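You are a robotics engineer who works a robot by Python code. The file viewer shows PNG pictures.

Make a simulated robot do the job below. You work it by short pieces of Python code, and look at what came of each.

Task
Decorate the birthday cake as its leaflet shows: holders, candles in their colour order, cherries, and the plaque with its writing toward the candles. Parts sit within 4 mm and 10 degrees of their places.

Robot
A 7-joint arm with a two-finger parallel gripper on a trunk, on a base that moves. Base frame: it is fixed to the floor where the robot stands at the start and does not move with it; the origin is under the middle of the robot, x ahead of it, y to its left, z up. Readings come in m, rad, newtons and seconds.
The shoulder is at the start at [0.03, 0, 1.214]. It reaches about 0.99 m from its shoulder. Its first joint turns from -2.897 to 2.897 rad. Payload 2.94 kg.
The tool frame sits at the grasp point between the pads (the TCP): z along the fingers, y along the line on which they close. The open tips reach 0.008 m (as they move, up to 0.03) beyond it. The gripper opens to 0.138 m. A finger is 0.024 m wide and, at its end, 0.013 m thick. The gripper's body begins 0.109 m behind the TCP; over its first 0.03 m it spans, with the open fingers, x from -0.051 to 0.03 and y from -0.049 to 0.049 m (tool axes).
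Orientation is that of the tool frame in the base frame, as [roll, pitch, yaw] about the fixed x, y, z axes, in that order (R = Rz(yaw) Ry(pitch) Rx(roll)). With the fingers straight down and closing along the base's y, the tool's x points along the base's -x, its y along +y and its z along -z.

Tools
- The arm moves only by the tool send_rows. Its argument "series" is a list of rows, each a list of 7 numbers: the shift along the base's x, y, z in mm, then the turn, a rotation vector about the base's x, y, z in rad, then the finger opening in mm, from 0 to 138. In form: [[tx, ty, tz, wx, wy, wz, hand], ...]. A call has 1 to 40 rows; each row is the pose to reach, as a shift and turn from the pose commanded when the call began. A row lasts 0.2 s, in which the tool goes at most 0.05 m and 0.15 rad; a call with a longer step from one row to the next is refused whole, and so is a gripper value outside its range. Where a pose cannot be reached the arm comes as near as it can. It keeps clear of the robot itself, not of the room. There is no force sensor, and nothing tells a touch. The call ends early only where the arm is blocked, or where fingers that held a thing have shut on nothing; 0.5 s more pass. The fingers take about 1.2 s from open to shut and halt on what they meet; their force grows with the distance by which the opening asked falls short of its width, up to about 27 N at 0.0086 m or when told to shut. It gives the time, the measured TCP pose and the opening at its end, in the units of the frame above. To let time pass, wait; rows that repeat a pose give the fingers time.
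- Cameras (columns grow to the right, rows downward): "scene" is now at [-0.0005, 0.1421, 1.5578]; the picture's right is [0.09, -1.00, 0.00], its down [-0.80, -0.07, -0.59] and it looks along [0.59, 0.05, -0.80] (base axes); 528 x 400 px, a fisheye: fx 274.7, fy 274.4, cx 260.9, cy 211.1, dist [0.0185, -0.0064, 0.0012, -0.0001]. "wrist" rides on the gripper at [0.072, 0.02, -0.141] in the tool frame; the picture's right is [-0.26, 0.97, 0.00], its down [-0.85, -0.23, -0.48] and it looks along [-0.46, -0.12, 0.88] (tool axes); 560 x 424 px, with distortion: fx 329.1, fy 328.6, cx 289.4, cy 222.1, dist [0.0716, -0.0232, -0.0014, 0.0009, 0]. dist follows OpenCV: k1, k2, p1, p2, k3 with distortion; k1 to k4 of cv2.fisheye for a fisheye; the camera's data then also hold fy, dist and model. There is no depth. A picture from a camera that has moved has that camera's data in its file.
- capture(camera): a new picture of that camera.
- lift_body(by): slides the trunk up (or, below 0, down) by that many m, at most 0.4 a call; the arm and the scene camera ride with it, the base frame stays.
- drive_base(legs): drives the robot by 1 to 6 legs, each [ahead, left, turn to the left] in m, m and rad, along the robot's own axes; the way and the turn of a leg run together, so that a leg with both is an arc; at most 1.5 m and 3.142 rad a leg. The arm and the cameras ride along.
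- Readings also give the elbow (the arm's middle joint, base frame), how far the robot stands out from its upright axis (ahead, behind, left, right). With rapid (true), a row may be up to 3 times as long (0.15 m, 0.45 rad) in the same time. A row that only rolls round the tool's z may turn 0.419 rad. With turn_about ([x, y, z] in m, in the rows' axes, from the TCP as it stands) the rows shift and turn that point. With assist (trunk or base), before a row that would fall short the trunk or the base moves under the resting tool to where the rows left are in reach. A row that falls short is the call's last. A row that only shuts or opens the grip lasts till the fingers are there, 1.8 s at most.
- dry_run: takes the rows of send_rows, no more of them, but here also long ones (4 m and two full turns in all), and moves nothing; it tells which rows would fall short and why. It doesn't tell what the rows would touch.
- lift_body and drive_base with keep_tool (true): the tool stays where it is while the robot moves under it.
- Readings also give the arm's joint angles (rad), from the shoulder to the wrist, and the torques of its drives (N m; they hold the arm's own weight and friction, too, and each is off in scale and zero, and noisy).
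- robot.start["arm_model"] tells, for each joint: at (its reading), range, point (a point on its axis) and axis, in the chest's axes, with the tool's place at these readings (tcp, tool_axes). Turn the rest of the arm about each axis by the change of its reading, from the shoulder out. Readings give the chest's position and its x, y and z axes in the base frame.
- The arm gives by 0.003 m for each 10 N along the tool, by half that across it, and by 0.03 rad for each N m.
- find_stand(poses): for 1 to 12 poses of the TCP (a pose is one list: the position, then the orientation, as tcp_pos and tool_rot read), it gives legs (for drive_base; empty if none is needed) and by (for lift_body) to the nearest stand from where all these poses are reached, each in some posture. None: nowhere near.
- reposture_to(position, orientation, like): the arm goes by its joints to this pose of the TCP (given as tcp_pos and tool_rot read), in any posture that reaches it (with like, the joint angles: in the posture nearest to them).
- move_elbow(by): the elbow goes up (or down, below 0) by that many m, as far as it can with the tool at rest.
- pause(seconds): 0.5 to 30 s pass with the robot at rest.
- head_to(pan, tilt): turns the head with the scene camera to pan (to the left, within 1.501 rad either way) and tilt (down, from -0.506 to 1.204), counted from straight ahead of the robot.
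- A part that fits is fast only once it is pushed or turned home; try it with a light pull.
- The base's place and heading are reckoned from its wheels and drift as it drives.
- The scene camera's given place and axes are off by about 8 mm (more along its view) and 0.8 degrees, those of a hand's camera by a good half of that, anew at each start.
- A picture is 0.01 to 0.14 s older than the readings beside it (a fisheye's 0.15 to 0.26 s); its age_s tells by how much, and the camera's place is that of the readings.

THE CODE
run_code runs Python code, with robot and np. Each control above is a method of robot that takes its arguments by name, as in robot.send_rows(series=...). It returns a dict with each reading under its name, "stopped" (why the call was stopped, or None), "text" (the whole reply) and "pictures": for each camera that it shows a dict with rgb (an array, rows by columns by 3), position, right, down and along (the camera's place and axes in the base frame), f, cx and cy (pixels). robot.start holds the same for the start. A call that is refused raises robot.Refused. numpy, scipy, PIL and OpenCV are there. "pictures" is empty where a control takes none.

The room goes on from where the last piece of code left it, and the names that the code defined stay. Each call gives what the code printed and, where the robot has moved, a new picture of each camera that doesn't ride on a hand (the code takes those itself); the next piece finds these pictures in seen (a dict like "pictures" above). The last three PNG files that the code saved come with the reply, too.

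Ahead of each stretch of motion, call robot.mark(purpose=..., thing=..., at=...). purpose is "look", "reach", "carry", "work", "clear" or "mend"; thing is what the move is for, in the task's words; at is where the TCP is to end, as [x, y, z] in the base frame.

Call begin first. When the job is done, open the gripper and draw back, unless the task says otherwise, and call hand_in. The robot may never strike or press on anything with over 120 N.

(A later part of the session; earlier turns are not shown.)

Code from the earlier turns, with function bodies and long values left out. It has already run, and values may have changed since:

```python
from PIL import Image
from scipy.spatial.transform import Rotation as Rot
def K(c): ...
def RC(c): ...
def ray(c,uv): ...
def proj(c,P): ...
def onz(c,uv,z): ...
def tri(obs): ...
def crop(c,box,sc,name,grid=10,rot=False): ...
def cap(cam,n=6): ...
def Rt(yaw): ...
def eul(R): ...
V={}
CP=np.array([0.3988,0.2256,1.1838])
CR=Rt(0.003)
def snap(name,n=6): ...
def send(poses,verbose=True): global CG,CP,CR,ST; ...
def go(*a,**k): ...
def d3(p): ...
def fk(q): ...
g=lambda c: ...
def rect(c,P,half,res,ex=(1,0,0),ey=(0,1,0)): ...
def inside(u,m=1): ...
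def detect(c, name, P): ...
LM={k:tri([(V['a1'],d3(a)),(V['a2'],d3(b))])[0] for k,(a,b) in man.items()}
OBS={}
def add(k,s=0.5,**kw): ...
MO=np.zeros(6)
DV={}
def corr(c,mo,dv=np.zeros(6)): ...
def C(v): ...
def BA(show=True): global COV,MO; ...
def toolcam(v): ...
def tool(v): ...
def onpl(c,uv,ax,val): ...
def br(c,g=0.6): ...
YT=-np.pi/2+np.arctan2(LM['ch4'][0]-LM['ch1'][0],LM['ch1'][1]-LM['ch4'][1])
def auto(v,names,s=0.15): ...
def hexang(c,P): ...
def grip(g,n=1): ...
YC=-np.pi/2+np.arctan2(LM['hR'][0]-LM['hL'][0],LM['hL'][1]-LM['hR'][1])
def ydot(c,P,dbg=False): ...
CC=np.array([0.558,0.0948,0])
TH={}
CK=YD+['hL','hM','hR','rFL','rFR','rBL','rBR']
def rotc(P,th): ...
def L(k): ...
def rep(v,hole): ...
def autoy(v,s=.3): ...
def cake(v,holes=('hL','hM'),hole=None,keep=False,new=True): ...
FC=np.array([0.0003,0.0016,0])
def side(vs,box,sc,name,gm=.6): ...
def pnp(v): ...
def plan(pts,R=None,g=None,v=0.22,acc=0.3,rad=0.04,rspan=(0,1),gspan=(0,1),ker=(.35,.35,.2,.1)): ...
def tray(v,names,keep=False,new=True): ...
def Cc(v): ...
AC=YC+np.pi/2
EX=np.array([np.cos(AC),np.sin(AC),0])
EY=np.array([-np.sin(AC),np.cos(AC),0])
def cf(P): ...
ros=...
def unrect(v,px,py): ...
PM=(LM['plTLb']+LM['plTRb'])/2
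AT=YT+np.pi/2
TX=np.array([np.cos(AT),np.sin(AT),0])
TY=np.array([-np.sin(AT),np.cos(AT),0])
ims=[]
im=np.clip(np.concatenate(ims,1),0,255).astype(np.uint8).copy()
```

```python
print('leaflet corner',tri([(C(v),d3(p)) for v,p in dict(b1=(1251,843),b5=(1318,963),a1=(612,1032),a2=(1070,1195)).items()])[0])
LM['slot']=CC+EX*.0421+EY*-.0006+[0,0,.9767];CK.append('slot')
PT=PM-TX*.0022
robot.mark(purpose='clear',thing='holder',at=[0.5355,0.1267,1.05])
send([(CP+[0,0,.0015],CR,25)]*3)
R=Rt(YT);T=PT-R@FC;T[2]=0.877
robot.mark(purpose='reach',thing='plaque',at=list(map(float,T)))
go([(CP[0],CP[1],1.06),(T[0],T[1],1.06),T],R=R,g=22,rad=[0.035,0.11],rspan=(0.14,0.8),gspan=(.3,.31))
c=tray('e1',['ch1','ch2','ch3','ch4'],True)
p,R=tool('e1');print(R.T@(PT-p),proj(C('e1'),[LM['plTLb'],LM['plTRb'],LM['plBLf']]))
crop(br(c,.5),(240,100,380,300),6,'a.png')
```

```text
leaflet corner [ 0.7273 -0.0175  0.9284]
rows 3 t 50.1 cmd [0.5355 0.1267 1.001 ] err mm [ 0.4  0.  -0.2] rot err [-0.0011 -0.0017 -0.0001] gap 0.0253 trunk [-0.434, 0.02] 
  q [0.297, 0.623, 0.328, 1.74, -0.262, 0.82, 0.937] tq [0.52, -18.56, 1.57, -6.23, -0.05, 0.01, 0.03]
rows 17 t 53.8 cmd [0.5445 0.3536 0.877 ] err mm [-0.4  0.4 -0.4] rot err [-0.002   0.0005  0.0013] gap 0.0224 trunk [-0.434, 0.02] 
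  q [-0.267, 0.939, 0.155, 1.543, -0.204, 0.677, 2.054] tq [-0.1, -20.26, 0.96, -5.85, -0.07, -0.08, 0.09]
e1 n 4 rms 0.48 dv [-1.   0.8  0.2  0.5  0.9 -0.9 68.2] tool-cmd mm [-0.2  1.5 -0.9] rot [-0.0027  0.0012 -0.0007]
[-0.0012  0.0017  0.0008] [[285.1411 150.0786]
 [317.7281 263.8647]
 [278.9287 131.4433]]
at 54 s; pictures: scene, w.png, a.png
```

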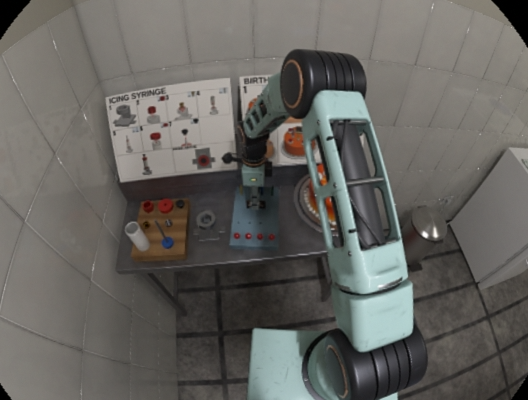

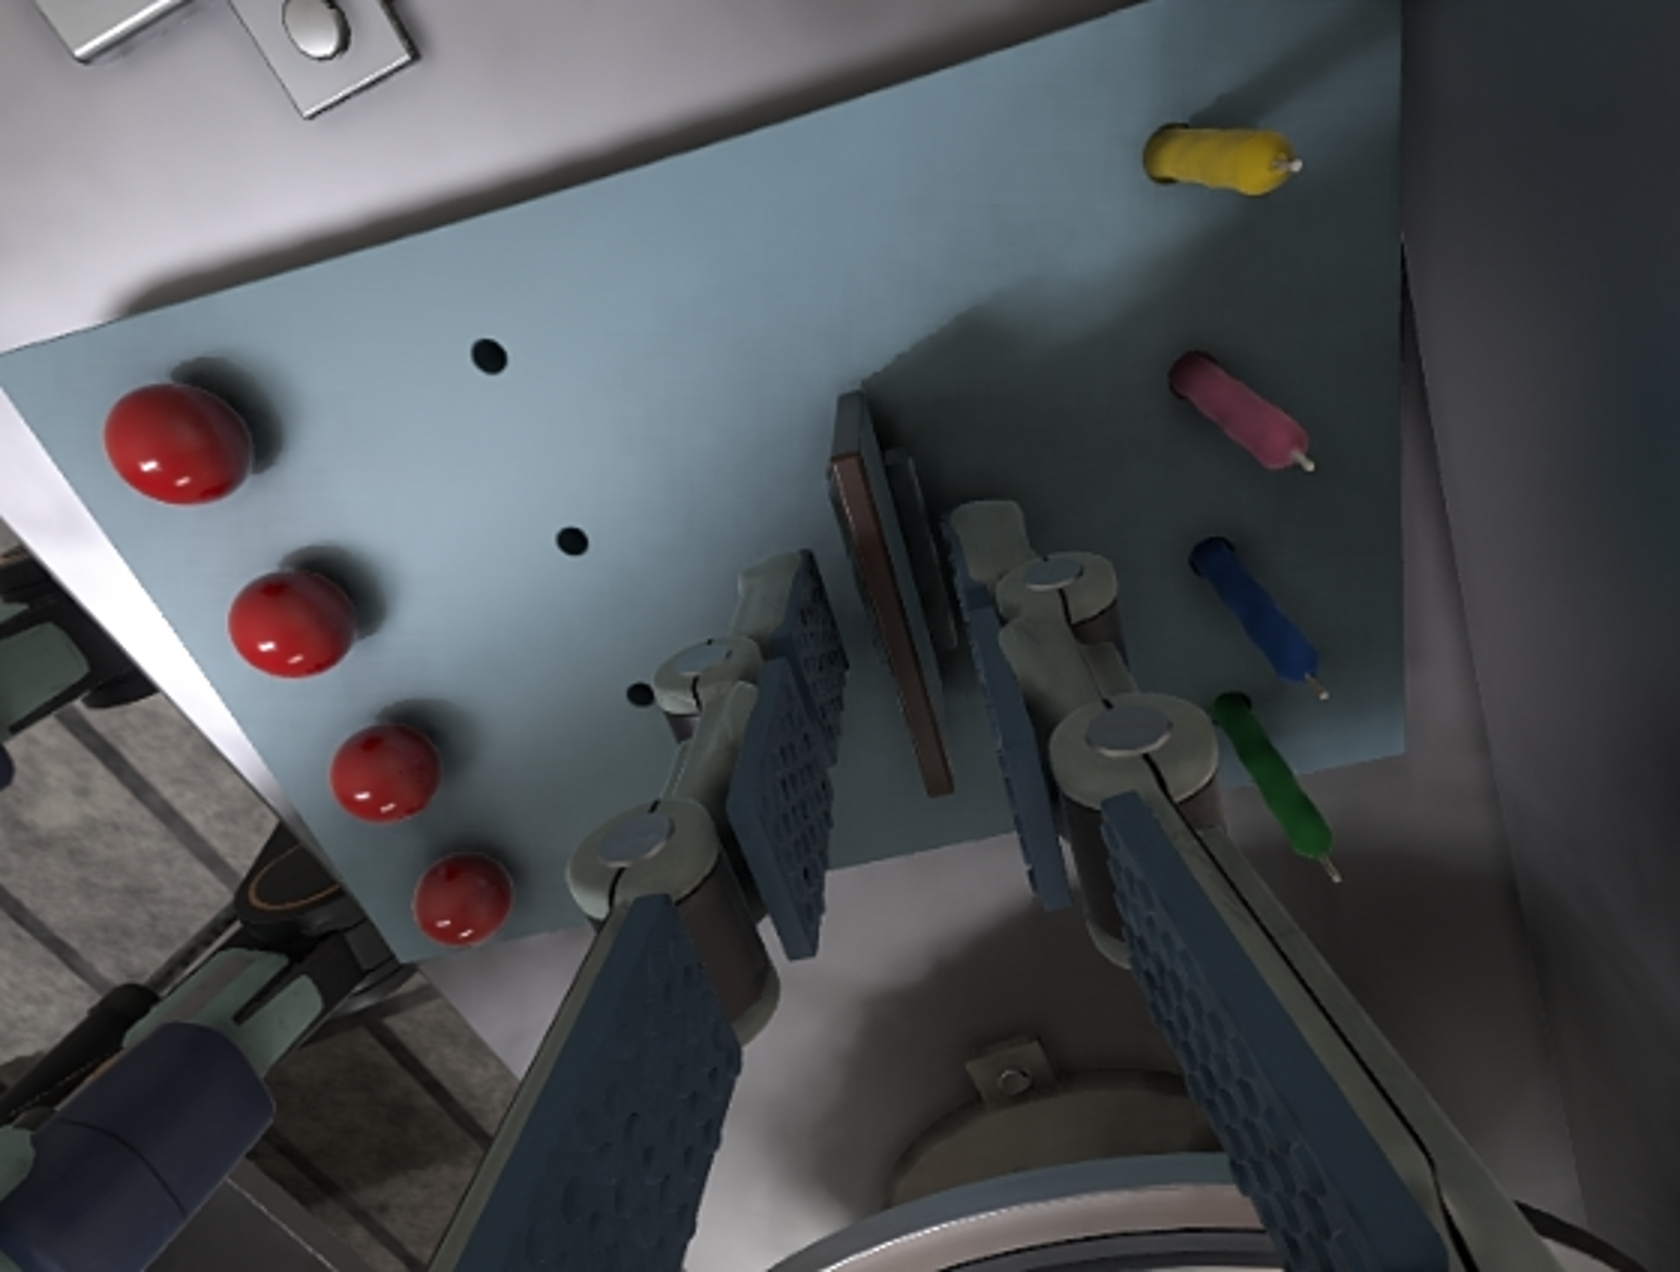

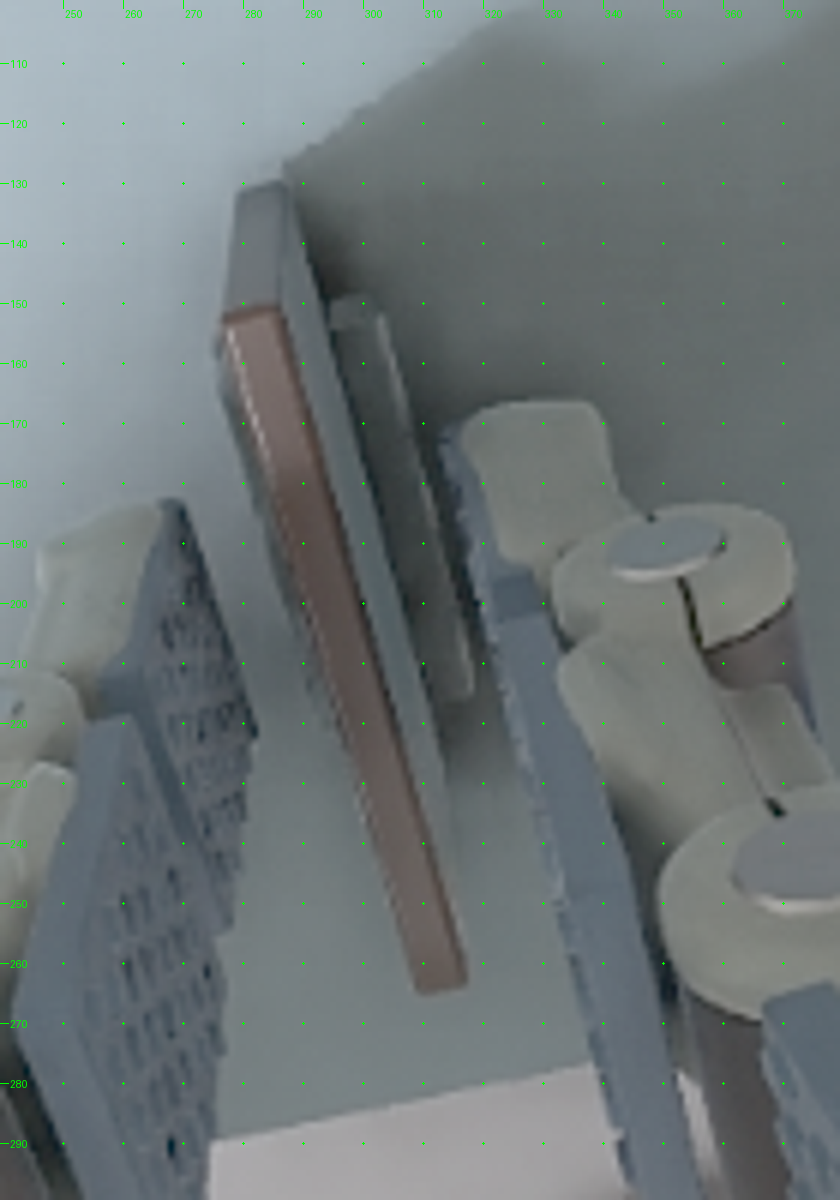

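```python
add('yelTip',.4,e1=d3((1296,164)));add('pinkTip',.4,e1=d3((1310,467)));add('blueTip',.4,e1=d3((1324,694)));add('greenTip',.4,e1=d3((1337,878)))
add('yelBase',.6,e1=d3((1169,153)));add('pinkBase',.6,e1=d3((1193,376)));add('blueBase',.6,e1=d3((1213,557)));add('greenBase',.6,e1=d3((1231,708)))
add('plTLb',.5,e1=(285.5,149.8));add('plTRb',.5,e1=(317.7,264));add('plBLf',.5,e1=(278.7,131.3))
pnp('e1')
p,R=tool('e1');HT=R.T@(PT-p);HA=R.T@[0,0,-1];print(HT,HA)
grip(0)
c=tray('e2',['ch1','ch2','ch3','ch4'])
THN=0.072
R=Rt(YC+THN);T=L('slot')-R@(HT+HA*.0395)+[-.0003,0,.018]
robot.mark(purpose='carry',thing='plaque',at=[float(T[0]),float(T[1]),1.017])
go([(CP[0],CP[1],1.085),(T[0],T[1],1.085),T],R=R,rad=[0.11,0.04],rspan=(0.15,0.85))
c=cake('e3',(),None,True)
p,R=tool('e3');print('bottom',cf(rotc(p+R@(HT+HA*.0395),-THN)))
side(['e2','e3'],(250,100,350,290),7,'a.png',.5)
```

```text
e1 n 15 rms 0.84 dv [-1.3  0.7  0.2  0.6 -0.2 -1.4 68.2] tool-cmd mm [-0.3  1.4 -0.9] rot [-0.0027  0.0001 -0.0012]
[-0.0011  0.0019  0.0008] [0.0027 0.0002 1.    ]
rows 1 t 54.6 cmd [0.5445 0.3536 0.877 ] err mm [-0.4  0.5 -0.6] rot err [-0.002   0.0005  0.0013] gap 0.0046 trunk [-0.434, 0.02] 
  q [-0.267, 0.939, 0.155, 1.543, -0.204, 0.677, 2.054] tq [0.46, -21.13, 0.99, -5.55, -0.02, -0.02, 0.02]
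e2 n 4 rms 0.52 dv [-0.9  0.8  0.2  0.7  0.8 -0.7 68.2] tool-cmd mm [-0.1  1.7 -1. ] rot [-0.0024  0.0011 -0.0005]
rows 17 t 58.4 cmd [0.5964 0.1057 1.035 ] err mm [ 1.1 -0.7 -1.3] rot err [-0.003  -0.0002  0.0045] gap 0.0046 trunk [-0.434, 0.02] 
  q [0.225, 0.703, 0.213, 1.456, -0.168, 1.0, 1.335] tq [0.8, -20.0, 1.44, -6.93, -0.01, 0.02, 0.04]
e3 n 10 rms 0.53 dv [-0.6  0.9  0.7  0.4  1.  -0.4 60.3] tool-cmd mm [ 0.8 -1.  -0.9] rot [-0.0028 -0.0006  0.0041]
bottom [42.3 -1.3 17.1]
at 58 s; pictures: scene, w.png, a.png
```

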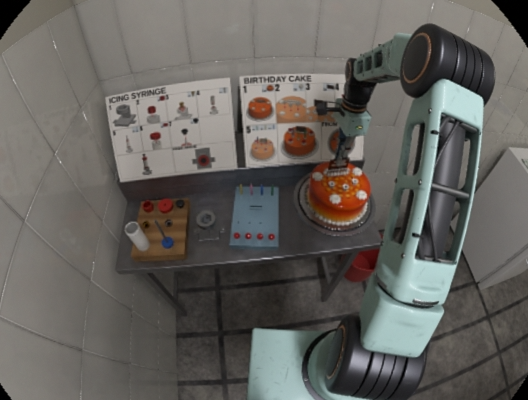

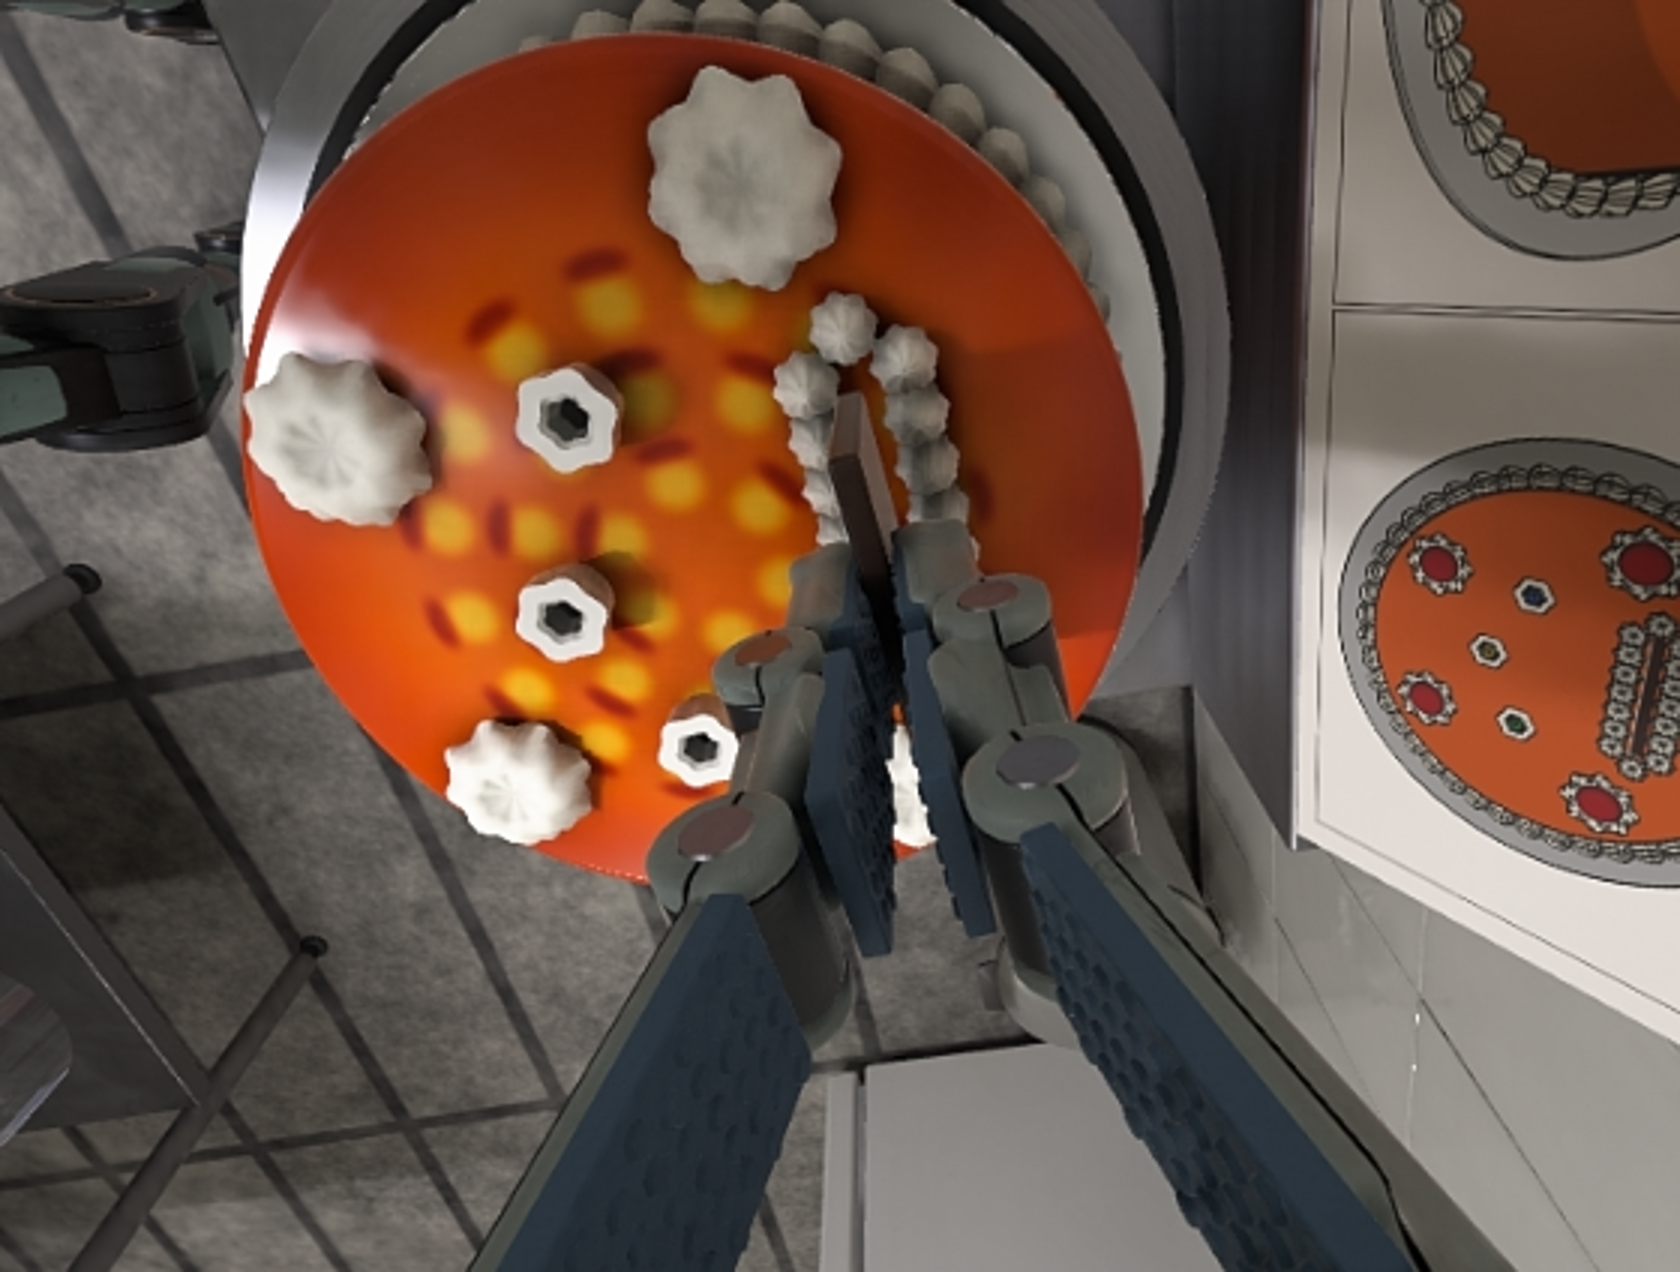

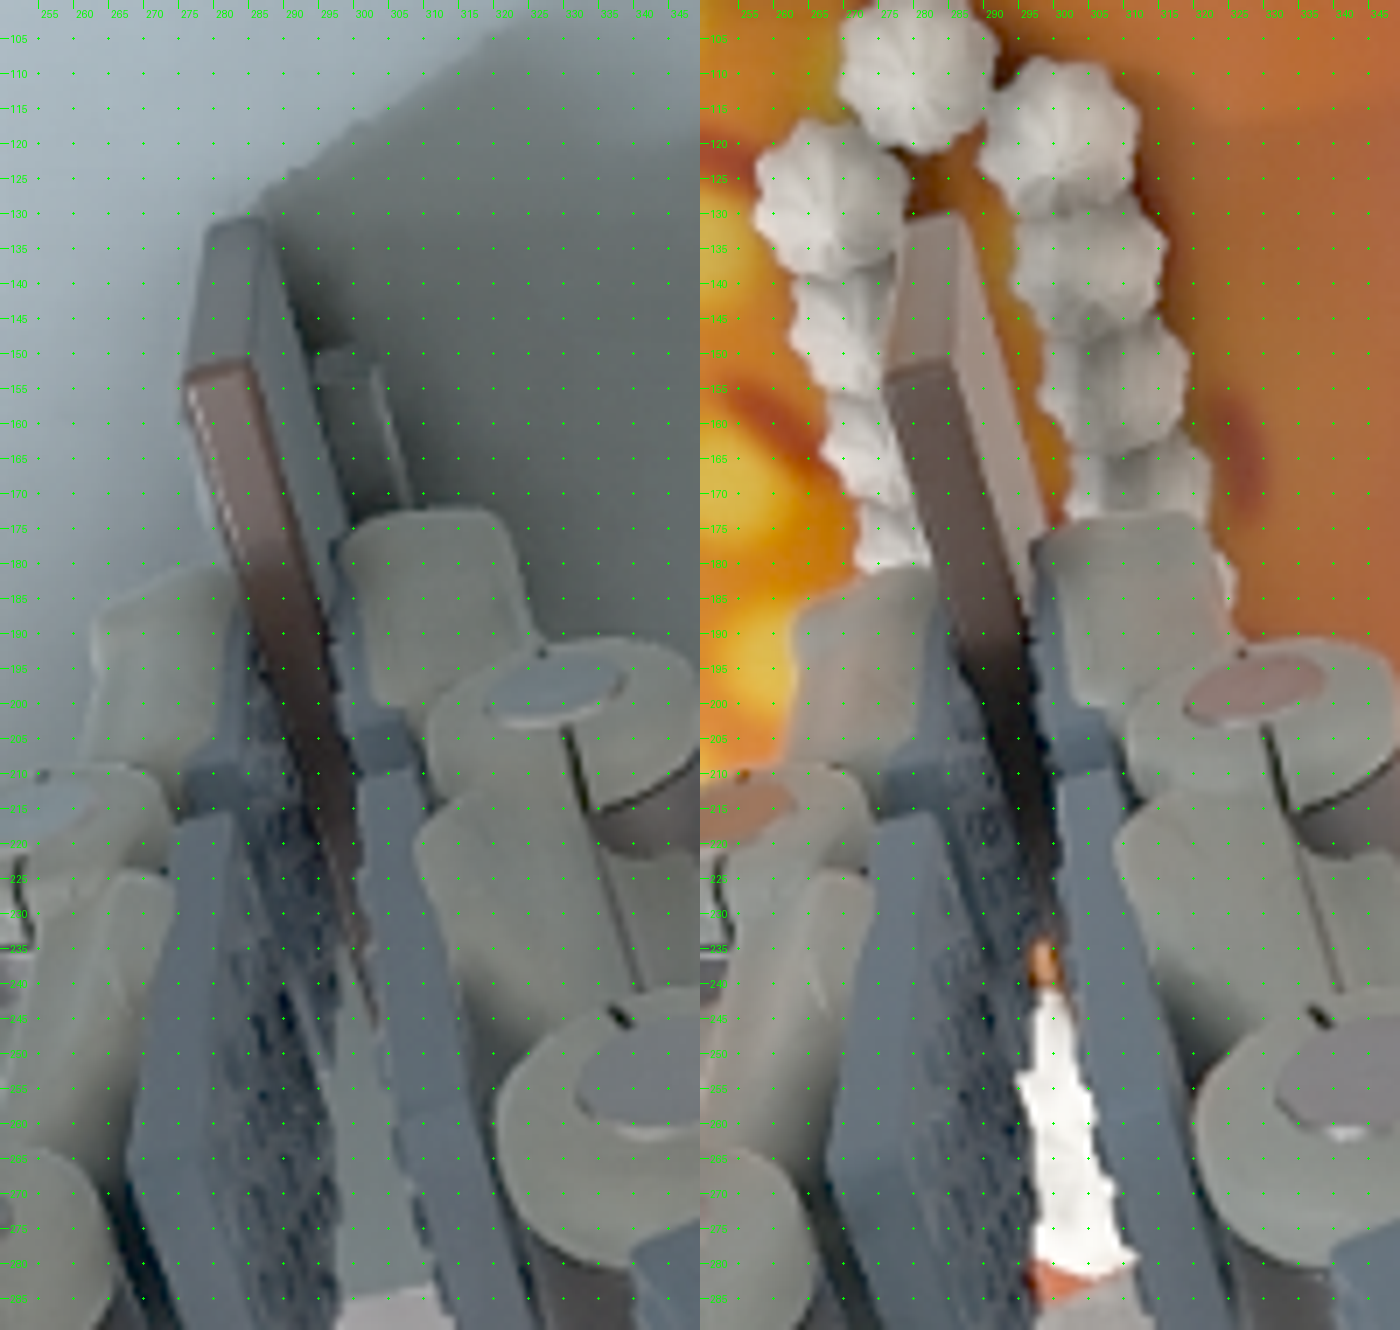

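```python
for uv in [(280,110),(266.5,128),(301.5,119)]: print(cf(onz(Cc('e3'),uv,.9767+.0118)))
HT=HT+[-.0003,-.0002,0]
R=Rt(YC+THN);T=L('slot')-R@(HT+HA*.0395)+[-.0004,0.0002,0];print(T-CP)
go([T+[0,0,.014],T+[0,0,.008]],R=R,acc=0.06,v=0.025,ker=(1,),rspan=(0,.5))
c=cake('e4',(),None)
p,R=tool('e4');print('bottom',cf(rotc(p+R@(HT+HA*.0395),-THN)))
side(['e4'],(240,90,340,210),9,'a.png',.6)
```

```text
[42.8 39.6 11.8]
[33.1 32.3 11.8]
[53.  32.2 11.8]
[ 0.0001  0.0001 -0.018 ]
rows 5 t 59.7 cmd [0.5966 0.1058 1.025 ] err mm [-0.4 -1.4  1.1] rot err [-0.0028 -0.0013 -0.0019] gap 0.0046 trunk [-0.434, 0.02] 
  q [0.22, 0.716, 0.206, 1.463, -0.166, 0.979, 1.351] tq [0.18, -20.94, 1.43, -7.11, -0.05, 0.18, 0.07]
e4 n 10 rms 0.46 dv [ 0.  -0.3  0.1 -0.3  0.   0.1 58.4] tool-cmd mm [ 0.5 -0.9 -0.6] rot [-0.0041 -0.0001 -0.0014]
bottom [41.9 -1.3  7.5]
at 60 s; pictures: scene, a.png
```

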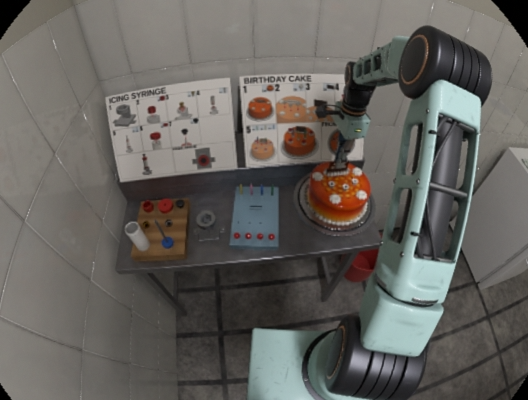

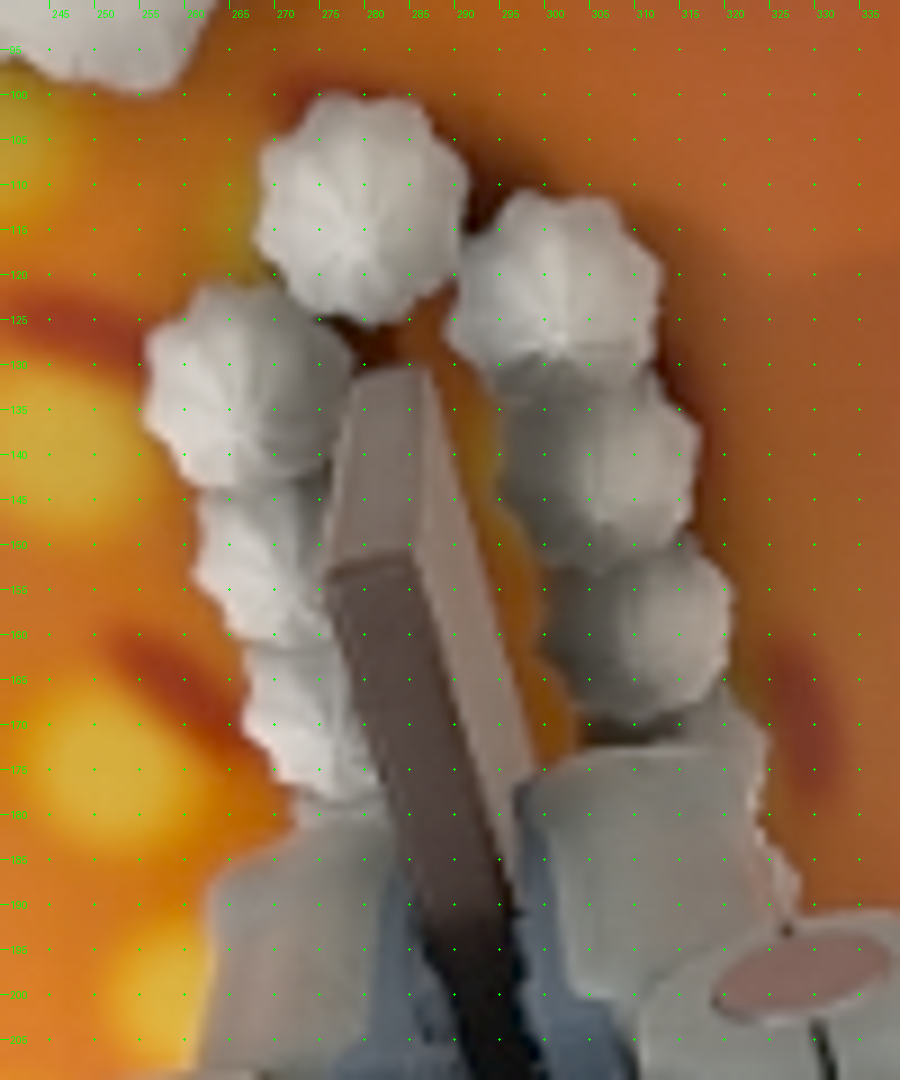

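```python
T=CP+[.0003,.0006,0]
go([T+[0,0,-.002],(T[0],T[1],1.0143)],acc=0.06,v=0.025,ker=(1,))
c=cake('e5',(),None)
p,R=tool('e5');print('bottom',cf(rotc(p+R@(HT+HA*.0395),-THN)))
side(['e5'],(240,90,340,210),9,'a.png',.6)
```

```text
rows 5 t 60.8 cmd [0.5969 0.1064 1.0143] err mm [-1.8  0.1  2.9] rot err [-0.0008 -0.0008 -0.0019] gap 0.0046 trunk [-0.434, 0.02] 
  q [0.216, 0.726, 0.202, 1.468, -0.166, 0.963, 1.354] tq [-0.24, -17.27, 0.65, -4.9, -0.13, -0.29, -0.01]
e5 n 10 rms 0.47 dv [ 0.5  0.   0.3 -0.2 -0.3  0.2 59.3] tool-cmd mm [-0.3  0.1  2.7] rot [-0.0026 -0.0011 -0.0004]
bottom [41.9  0.3 -0. ]
at 61 s; pictures: scene, a.png
```

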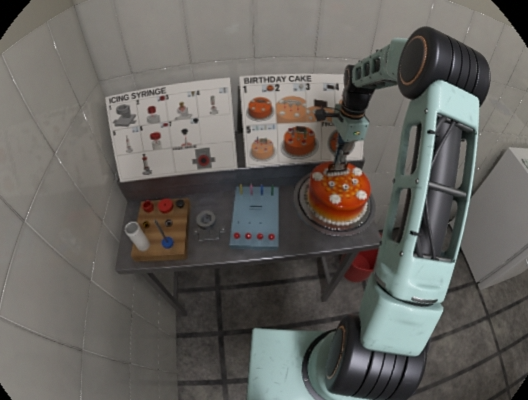

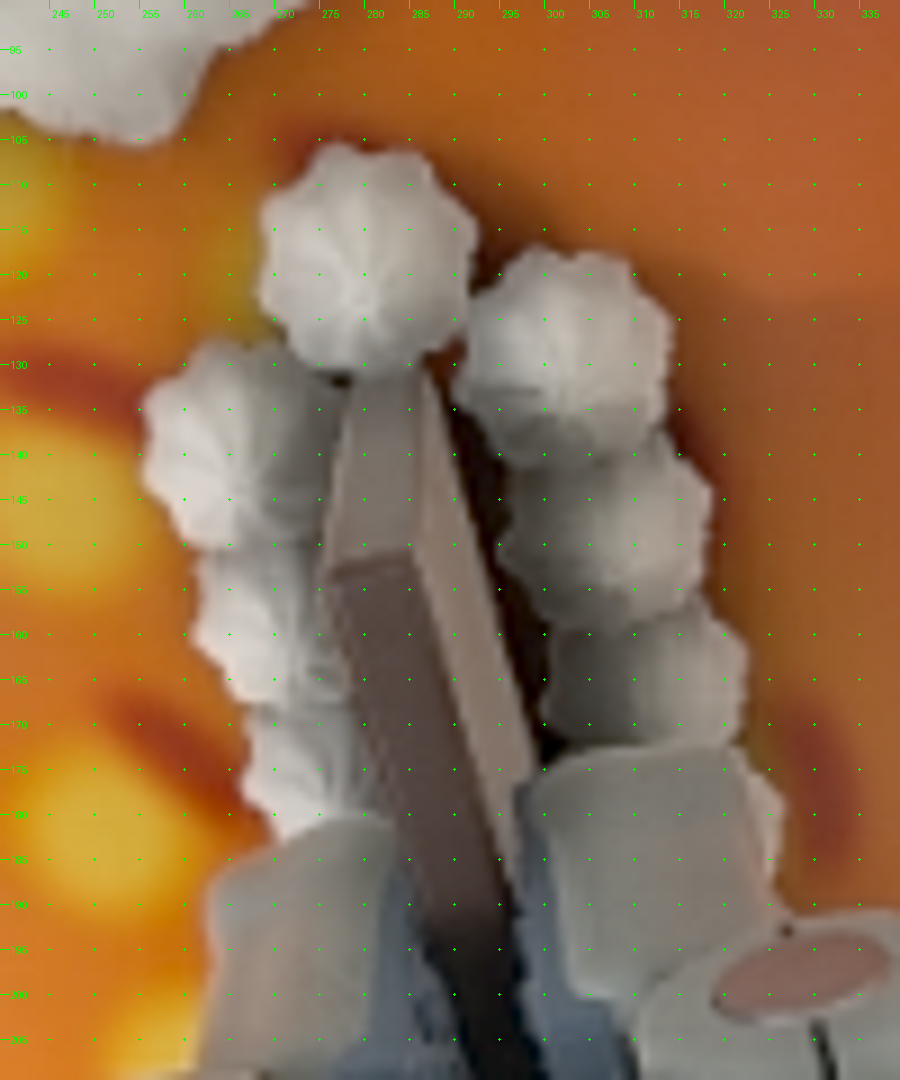

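```python
robot.mark(purpose='clear',thing='plaque',at=[0.597,0.1064,1.065])
send([(CP+[0,0,.002],CR,22)]*3)
c=cake('e6',(),None,True)
for uv in [(276,152),(285,150),(308.5,265.5),(317.5,264)]: print(cf(onz(Cc('e6'),uv,.9767+.0395)))
ros['rBL']['e3']=(736,184);ros['rFL']['e3']=(328,446);ros['rFR']['e3']=(513,795)
for k,o in ros.items():
    P,e=tri([(Cc(v),d3(p)) for v,p in o.items() if v not in('d4','d5') or k=='rBR']);print(k,P,cf(P),np.abs(e).max())
ims=[]
for k,vs in [('rFR',['a1','a2','b1','b5','e3']),('rFL',['a1','a2','c3','d4','e3']),('rBL',['a1','a2','c3','d4','e3'])]:
    ims.append(np.concatenate([rect(Cc(v),[LM[k][0],LM[k][1],.9767+.007],.025,.00016,EX,EY)[0] for v in vs],1))
im=np.clip(np.concatenate(ims,0),0,255).astype(np.uint8);n=ims[0].shape[0];im[n//2::n,::4]=(0,255,0);im[::4,n//2::n]=(0,255,0)
Image.fromarray(im).save('b.png')
side(['e6'],(250,100,350,290),6,'a.png',.6)
```

```text
rows 3 t 61.5 cmd [0.5969 0.1064 1.0163] err mm [-0.5 -0.3 -0.5] rot err [-0.0008 -0.0008 -0.0019] gap 0.0219 trunk [-0.434, 0.02] 
  q [0.216, 0.726, 0.202, 1.471, -0.166, 0.96, 1.354] tq [0.58, -20.47, 0.78, -6.84, -0.11, -0.1, 0.11]
e6 n 8 rms 0.33 dv [-0.8  0.9  0.3  0.6  0.8 -0.5 59.2] tool-cmd mm [-0.4  0.1 -0.4] rot [-0.0027 -0.0003 -0.0006]
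[40.1 32.8 39.5]
[44.1 32.7 39.5]
[ 39.3 -30.   39.5]
[ 44.1 -30.3  39.5]
rFL [0.4906 0.1241 0.9823] [-60.5  41.7   5.6] 1.2
rBL [0.5764 0.1664 0.9838] [31.9 66.7  7.1] 1.0
rFR [0.5069 0.0415 0.9837] [-60.4 -42.4   7. ] 1.3
rBR [0.6022 0.034  0.9837] [ 31.7 -68.2   7. ] 0.7
at 62 s; pictures: scene, w.png, b.png, a.png
```

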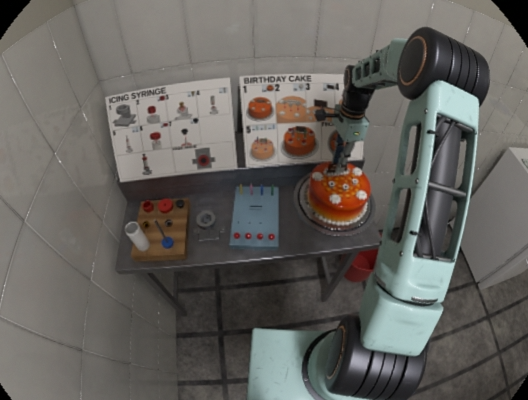

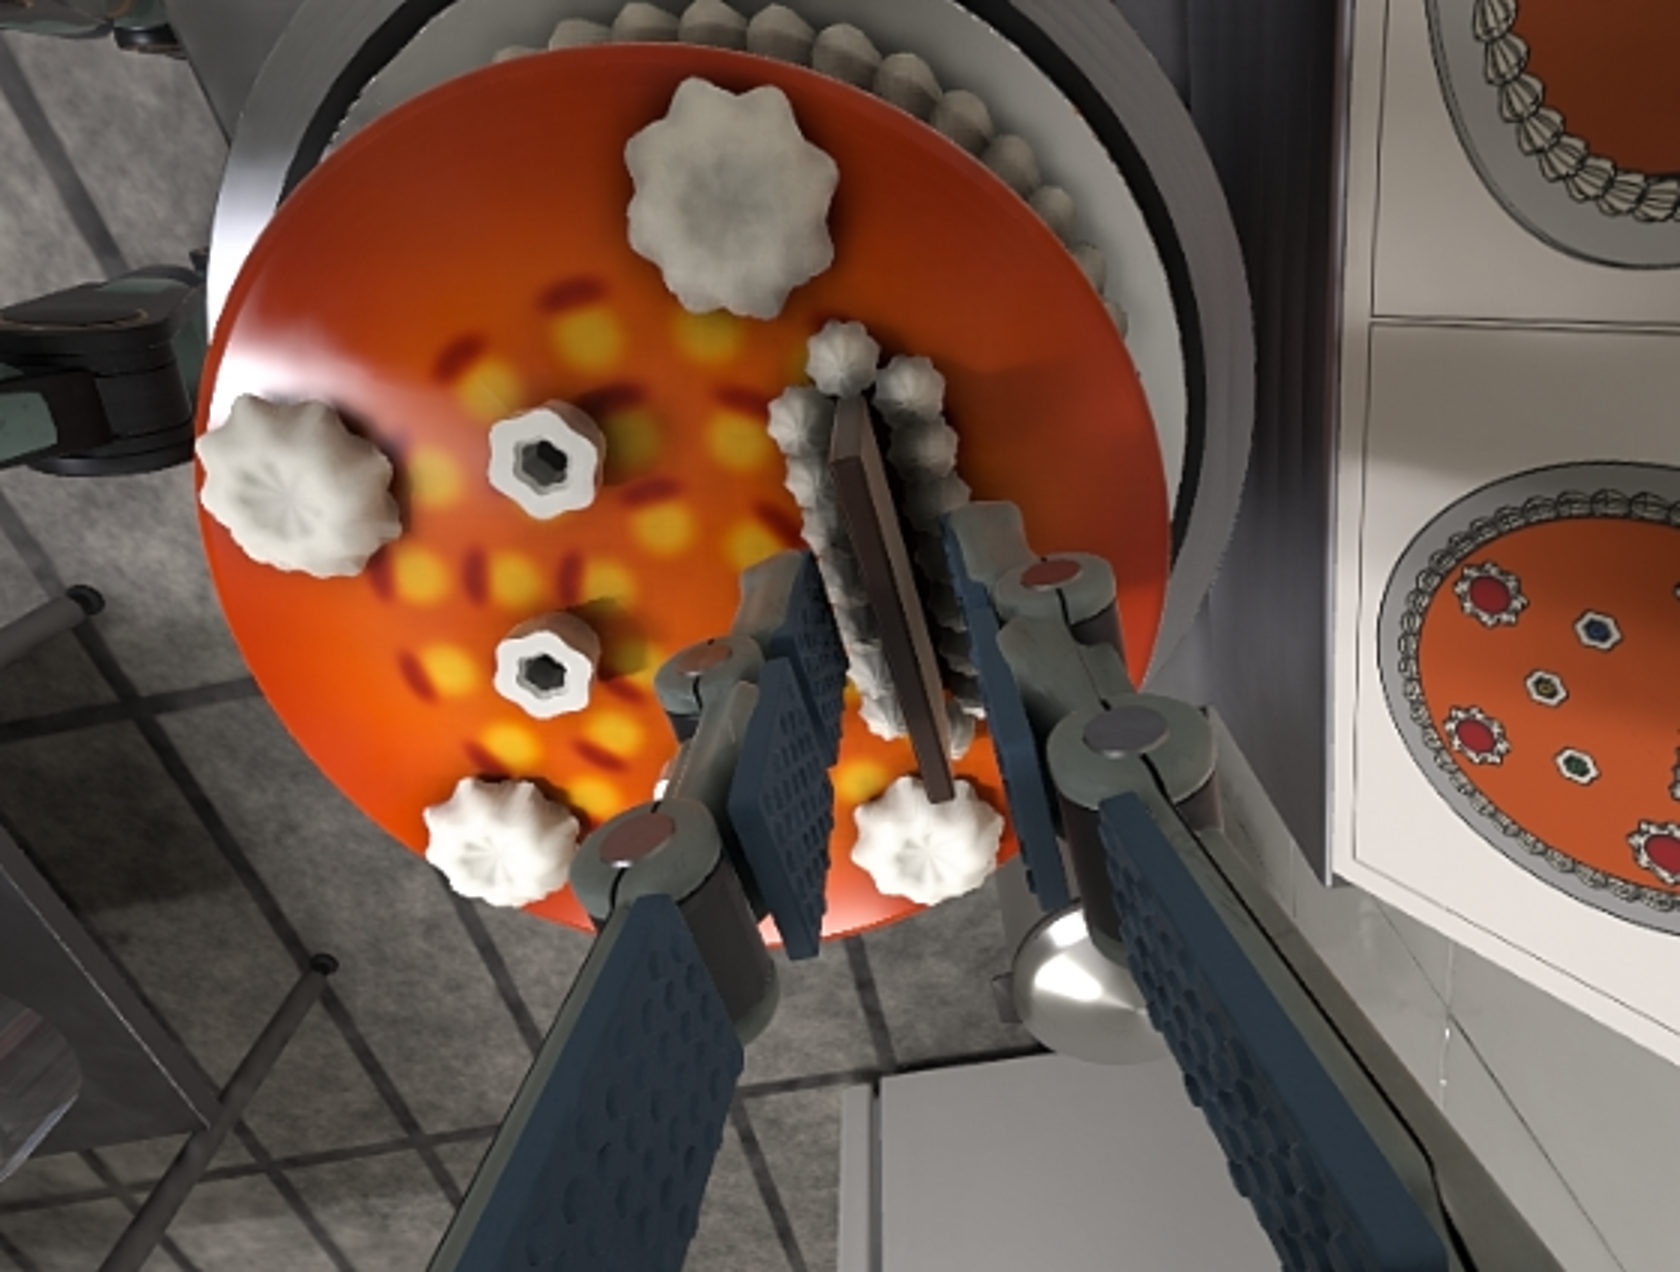

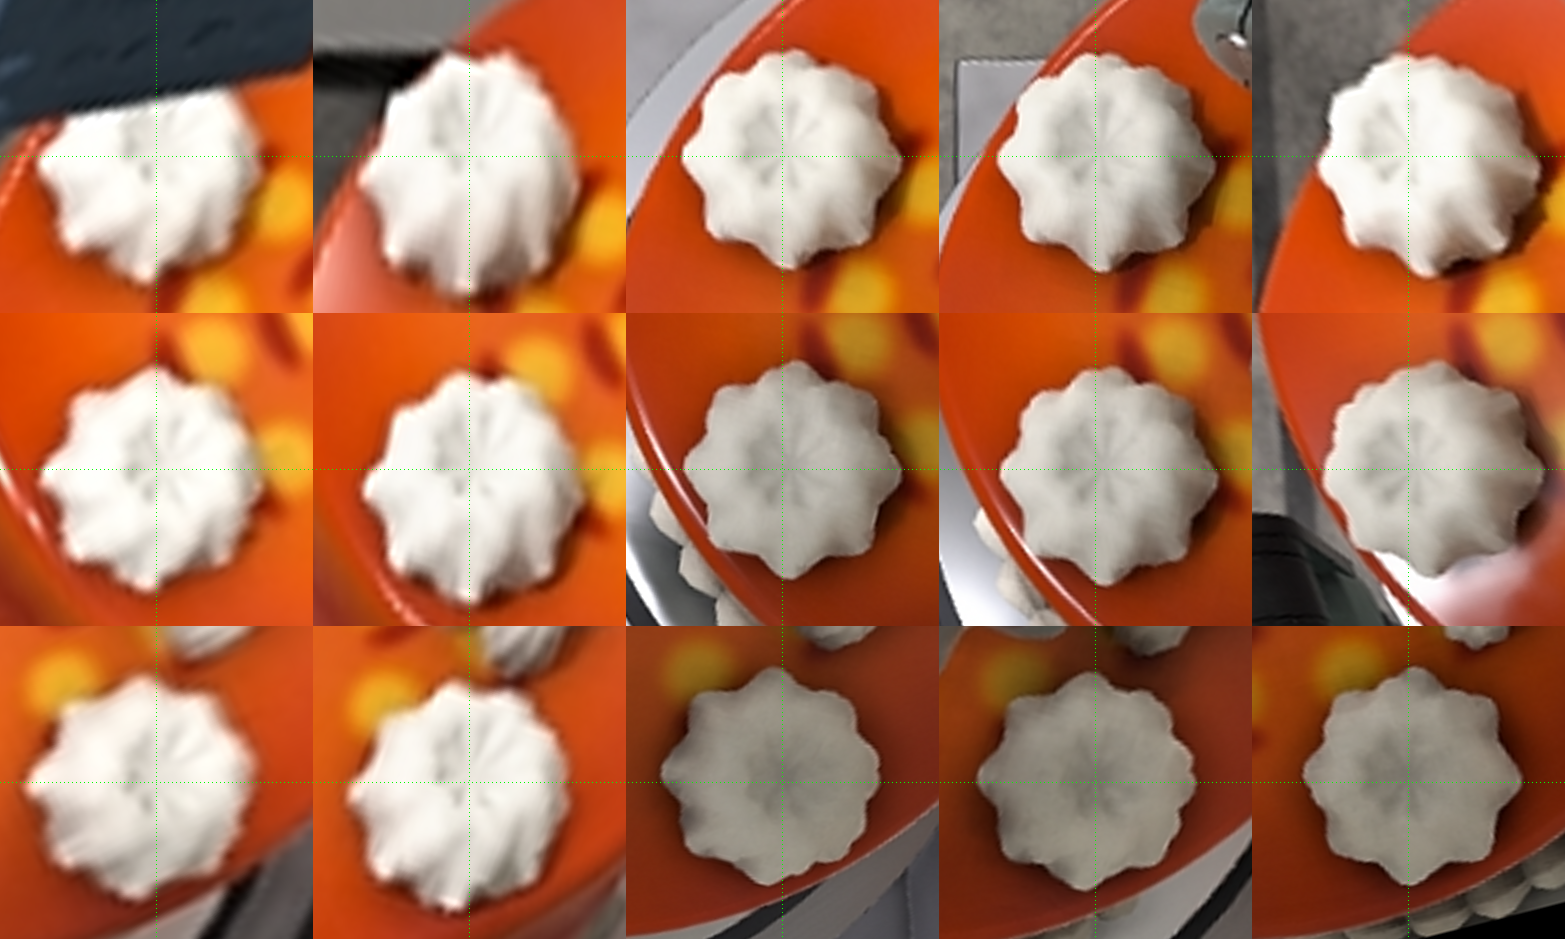

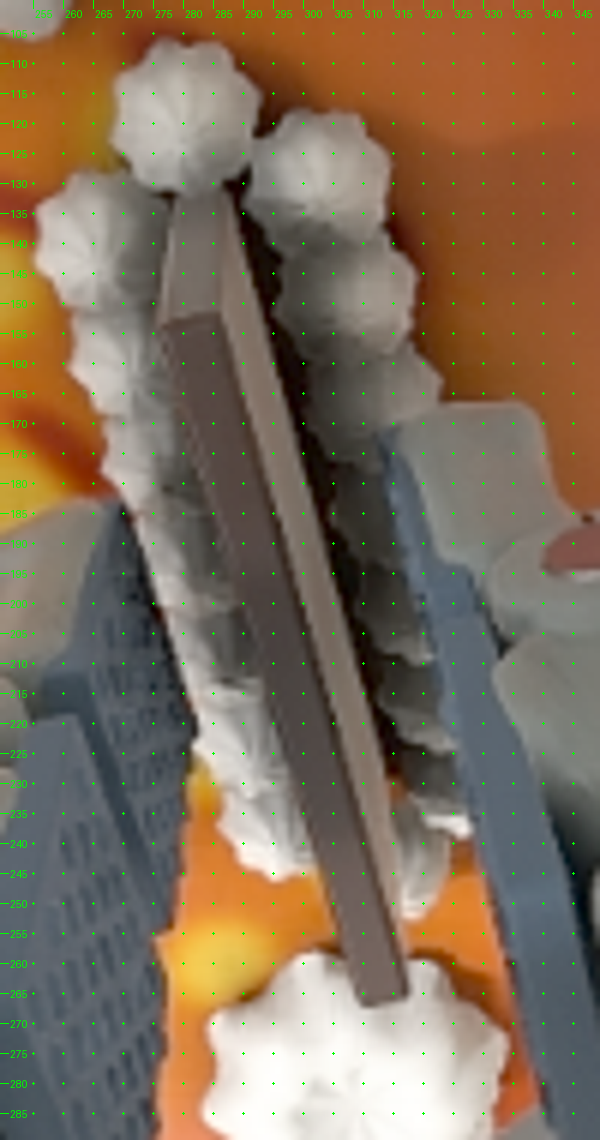

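```python
for k,(u,v_) in dict(rFL=(-60.3,41.9),rFR=(-60.3,-42.4),rBL=(32,66.8),rBR=(31.9,-67.7)).items(): LM[k]=CC+EX*u/1000+EY*v_/1000+[0,0,.9837]
print('rBR',cf(onz(Cc('e6'),d3((925,853)),.9837)))
def to_cherry(k,name,zt=1.075):
    R=Rt(YT);T=LM[k]-R@FC+[0,-.0008,0];T[2]=0.8598
    robot.mark(purpose='reach',thing='cherry',at=list(map(float,T)))
    go([(CP[0],CP[1],zt),(T[0],T[1],zt),T],R=R,g=32,rad=[0.028,0.11],rspan=(0.16,0.8),gspan=(.3,.31))
    c=tray(name,CH,True)
    p,R=tool(name);print('cherry in tool',R.T@(LM[k]-p),proj(C(name),LM[k]),OBS.get((name,k)))
CH=['ch1','ch2','ch3','ch4']
to_cherry('ch4','f1')
```

```text
rBR [ 31.3 -68.2   7. ]
rows 18 t 65.6 cmd [0.4319 0.2943 0.8598] err mm [1.  0.5 0.5] rot err [-0.0021  0.0015 -0.0007] gap 0.0318 trunk [-0.434, 0.02] 
  q [-0.237, 0.773, 0.122, 2.019, -0.248, 0.363, 2.091] tq [0.56, -18.03, 0.75, -3.5, -0.04, 0.01, -0.07]
f1 n 3 rms 0.52 dv [-0.6  1.3  0.   0.8  0.5  0.1 59.2] tool-cmd mm [1.8 1.7 0.1] rot [-0.0008  0.001   0.0012]
cherry in tool [-0.0005 -0.0002  0.016 ] [294.0138 199.9965] (array([293.7781, 200.023 ]), 0.3)
at 66 s; pictures: scene, w.png, a.png
```

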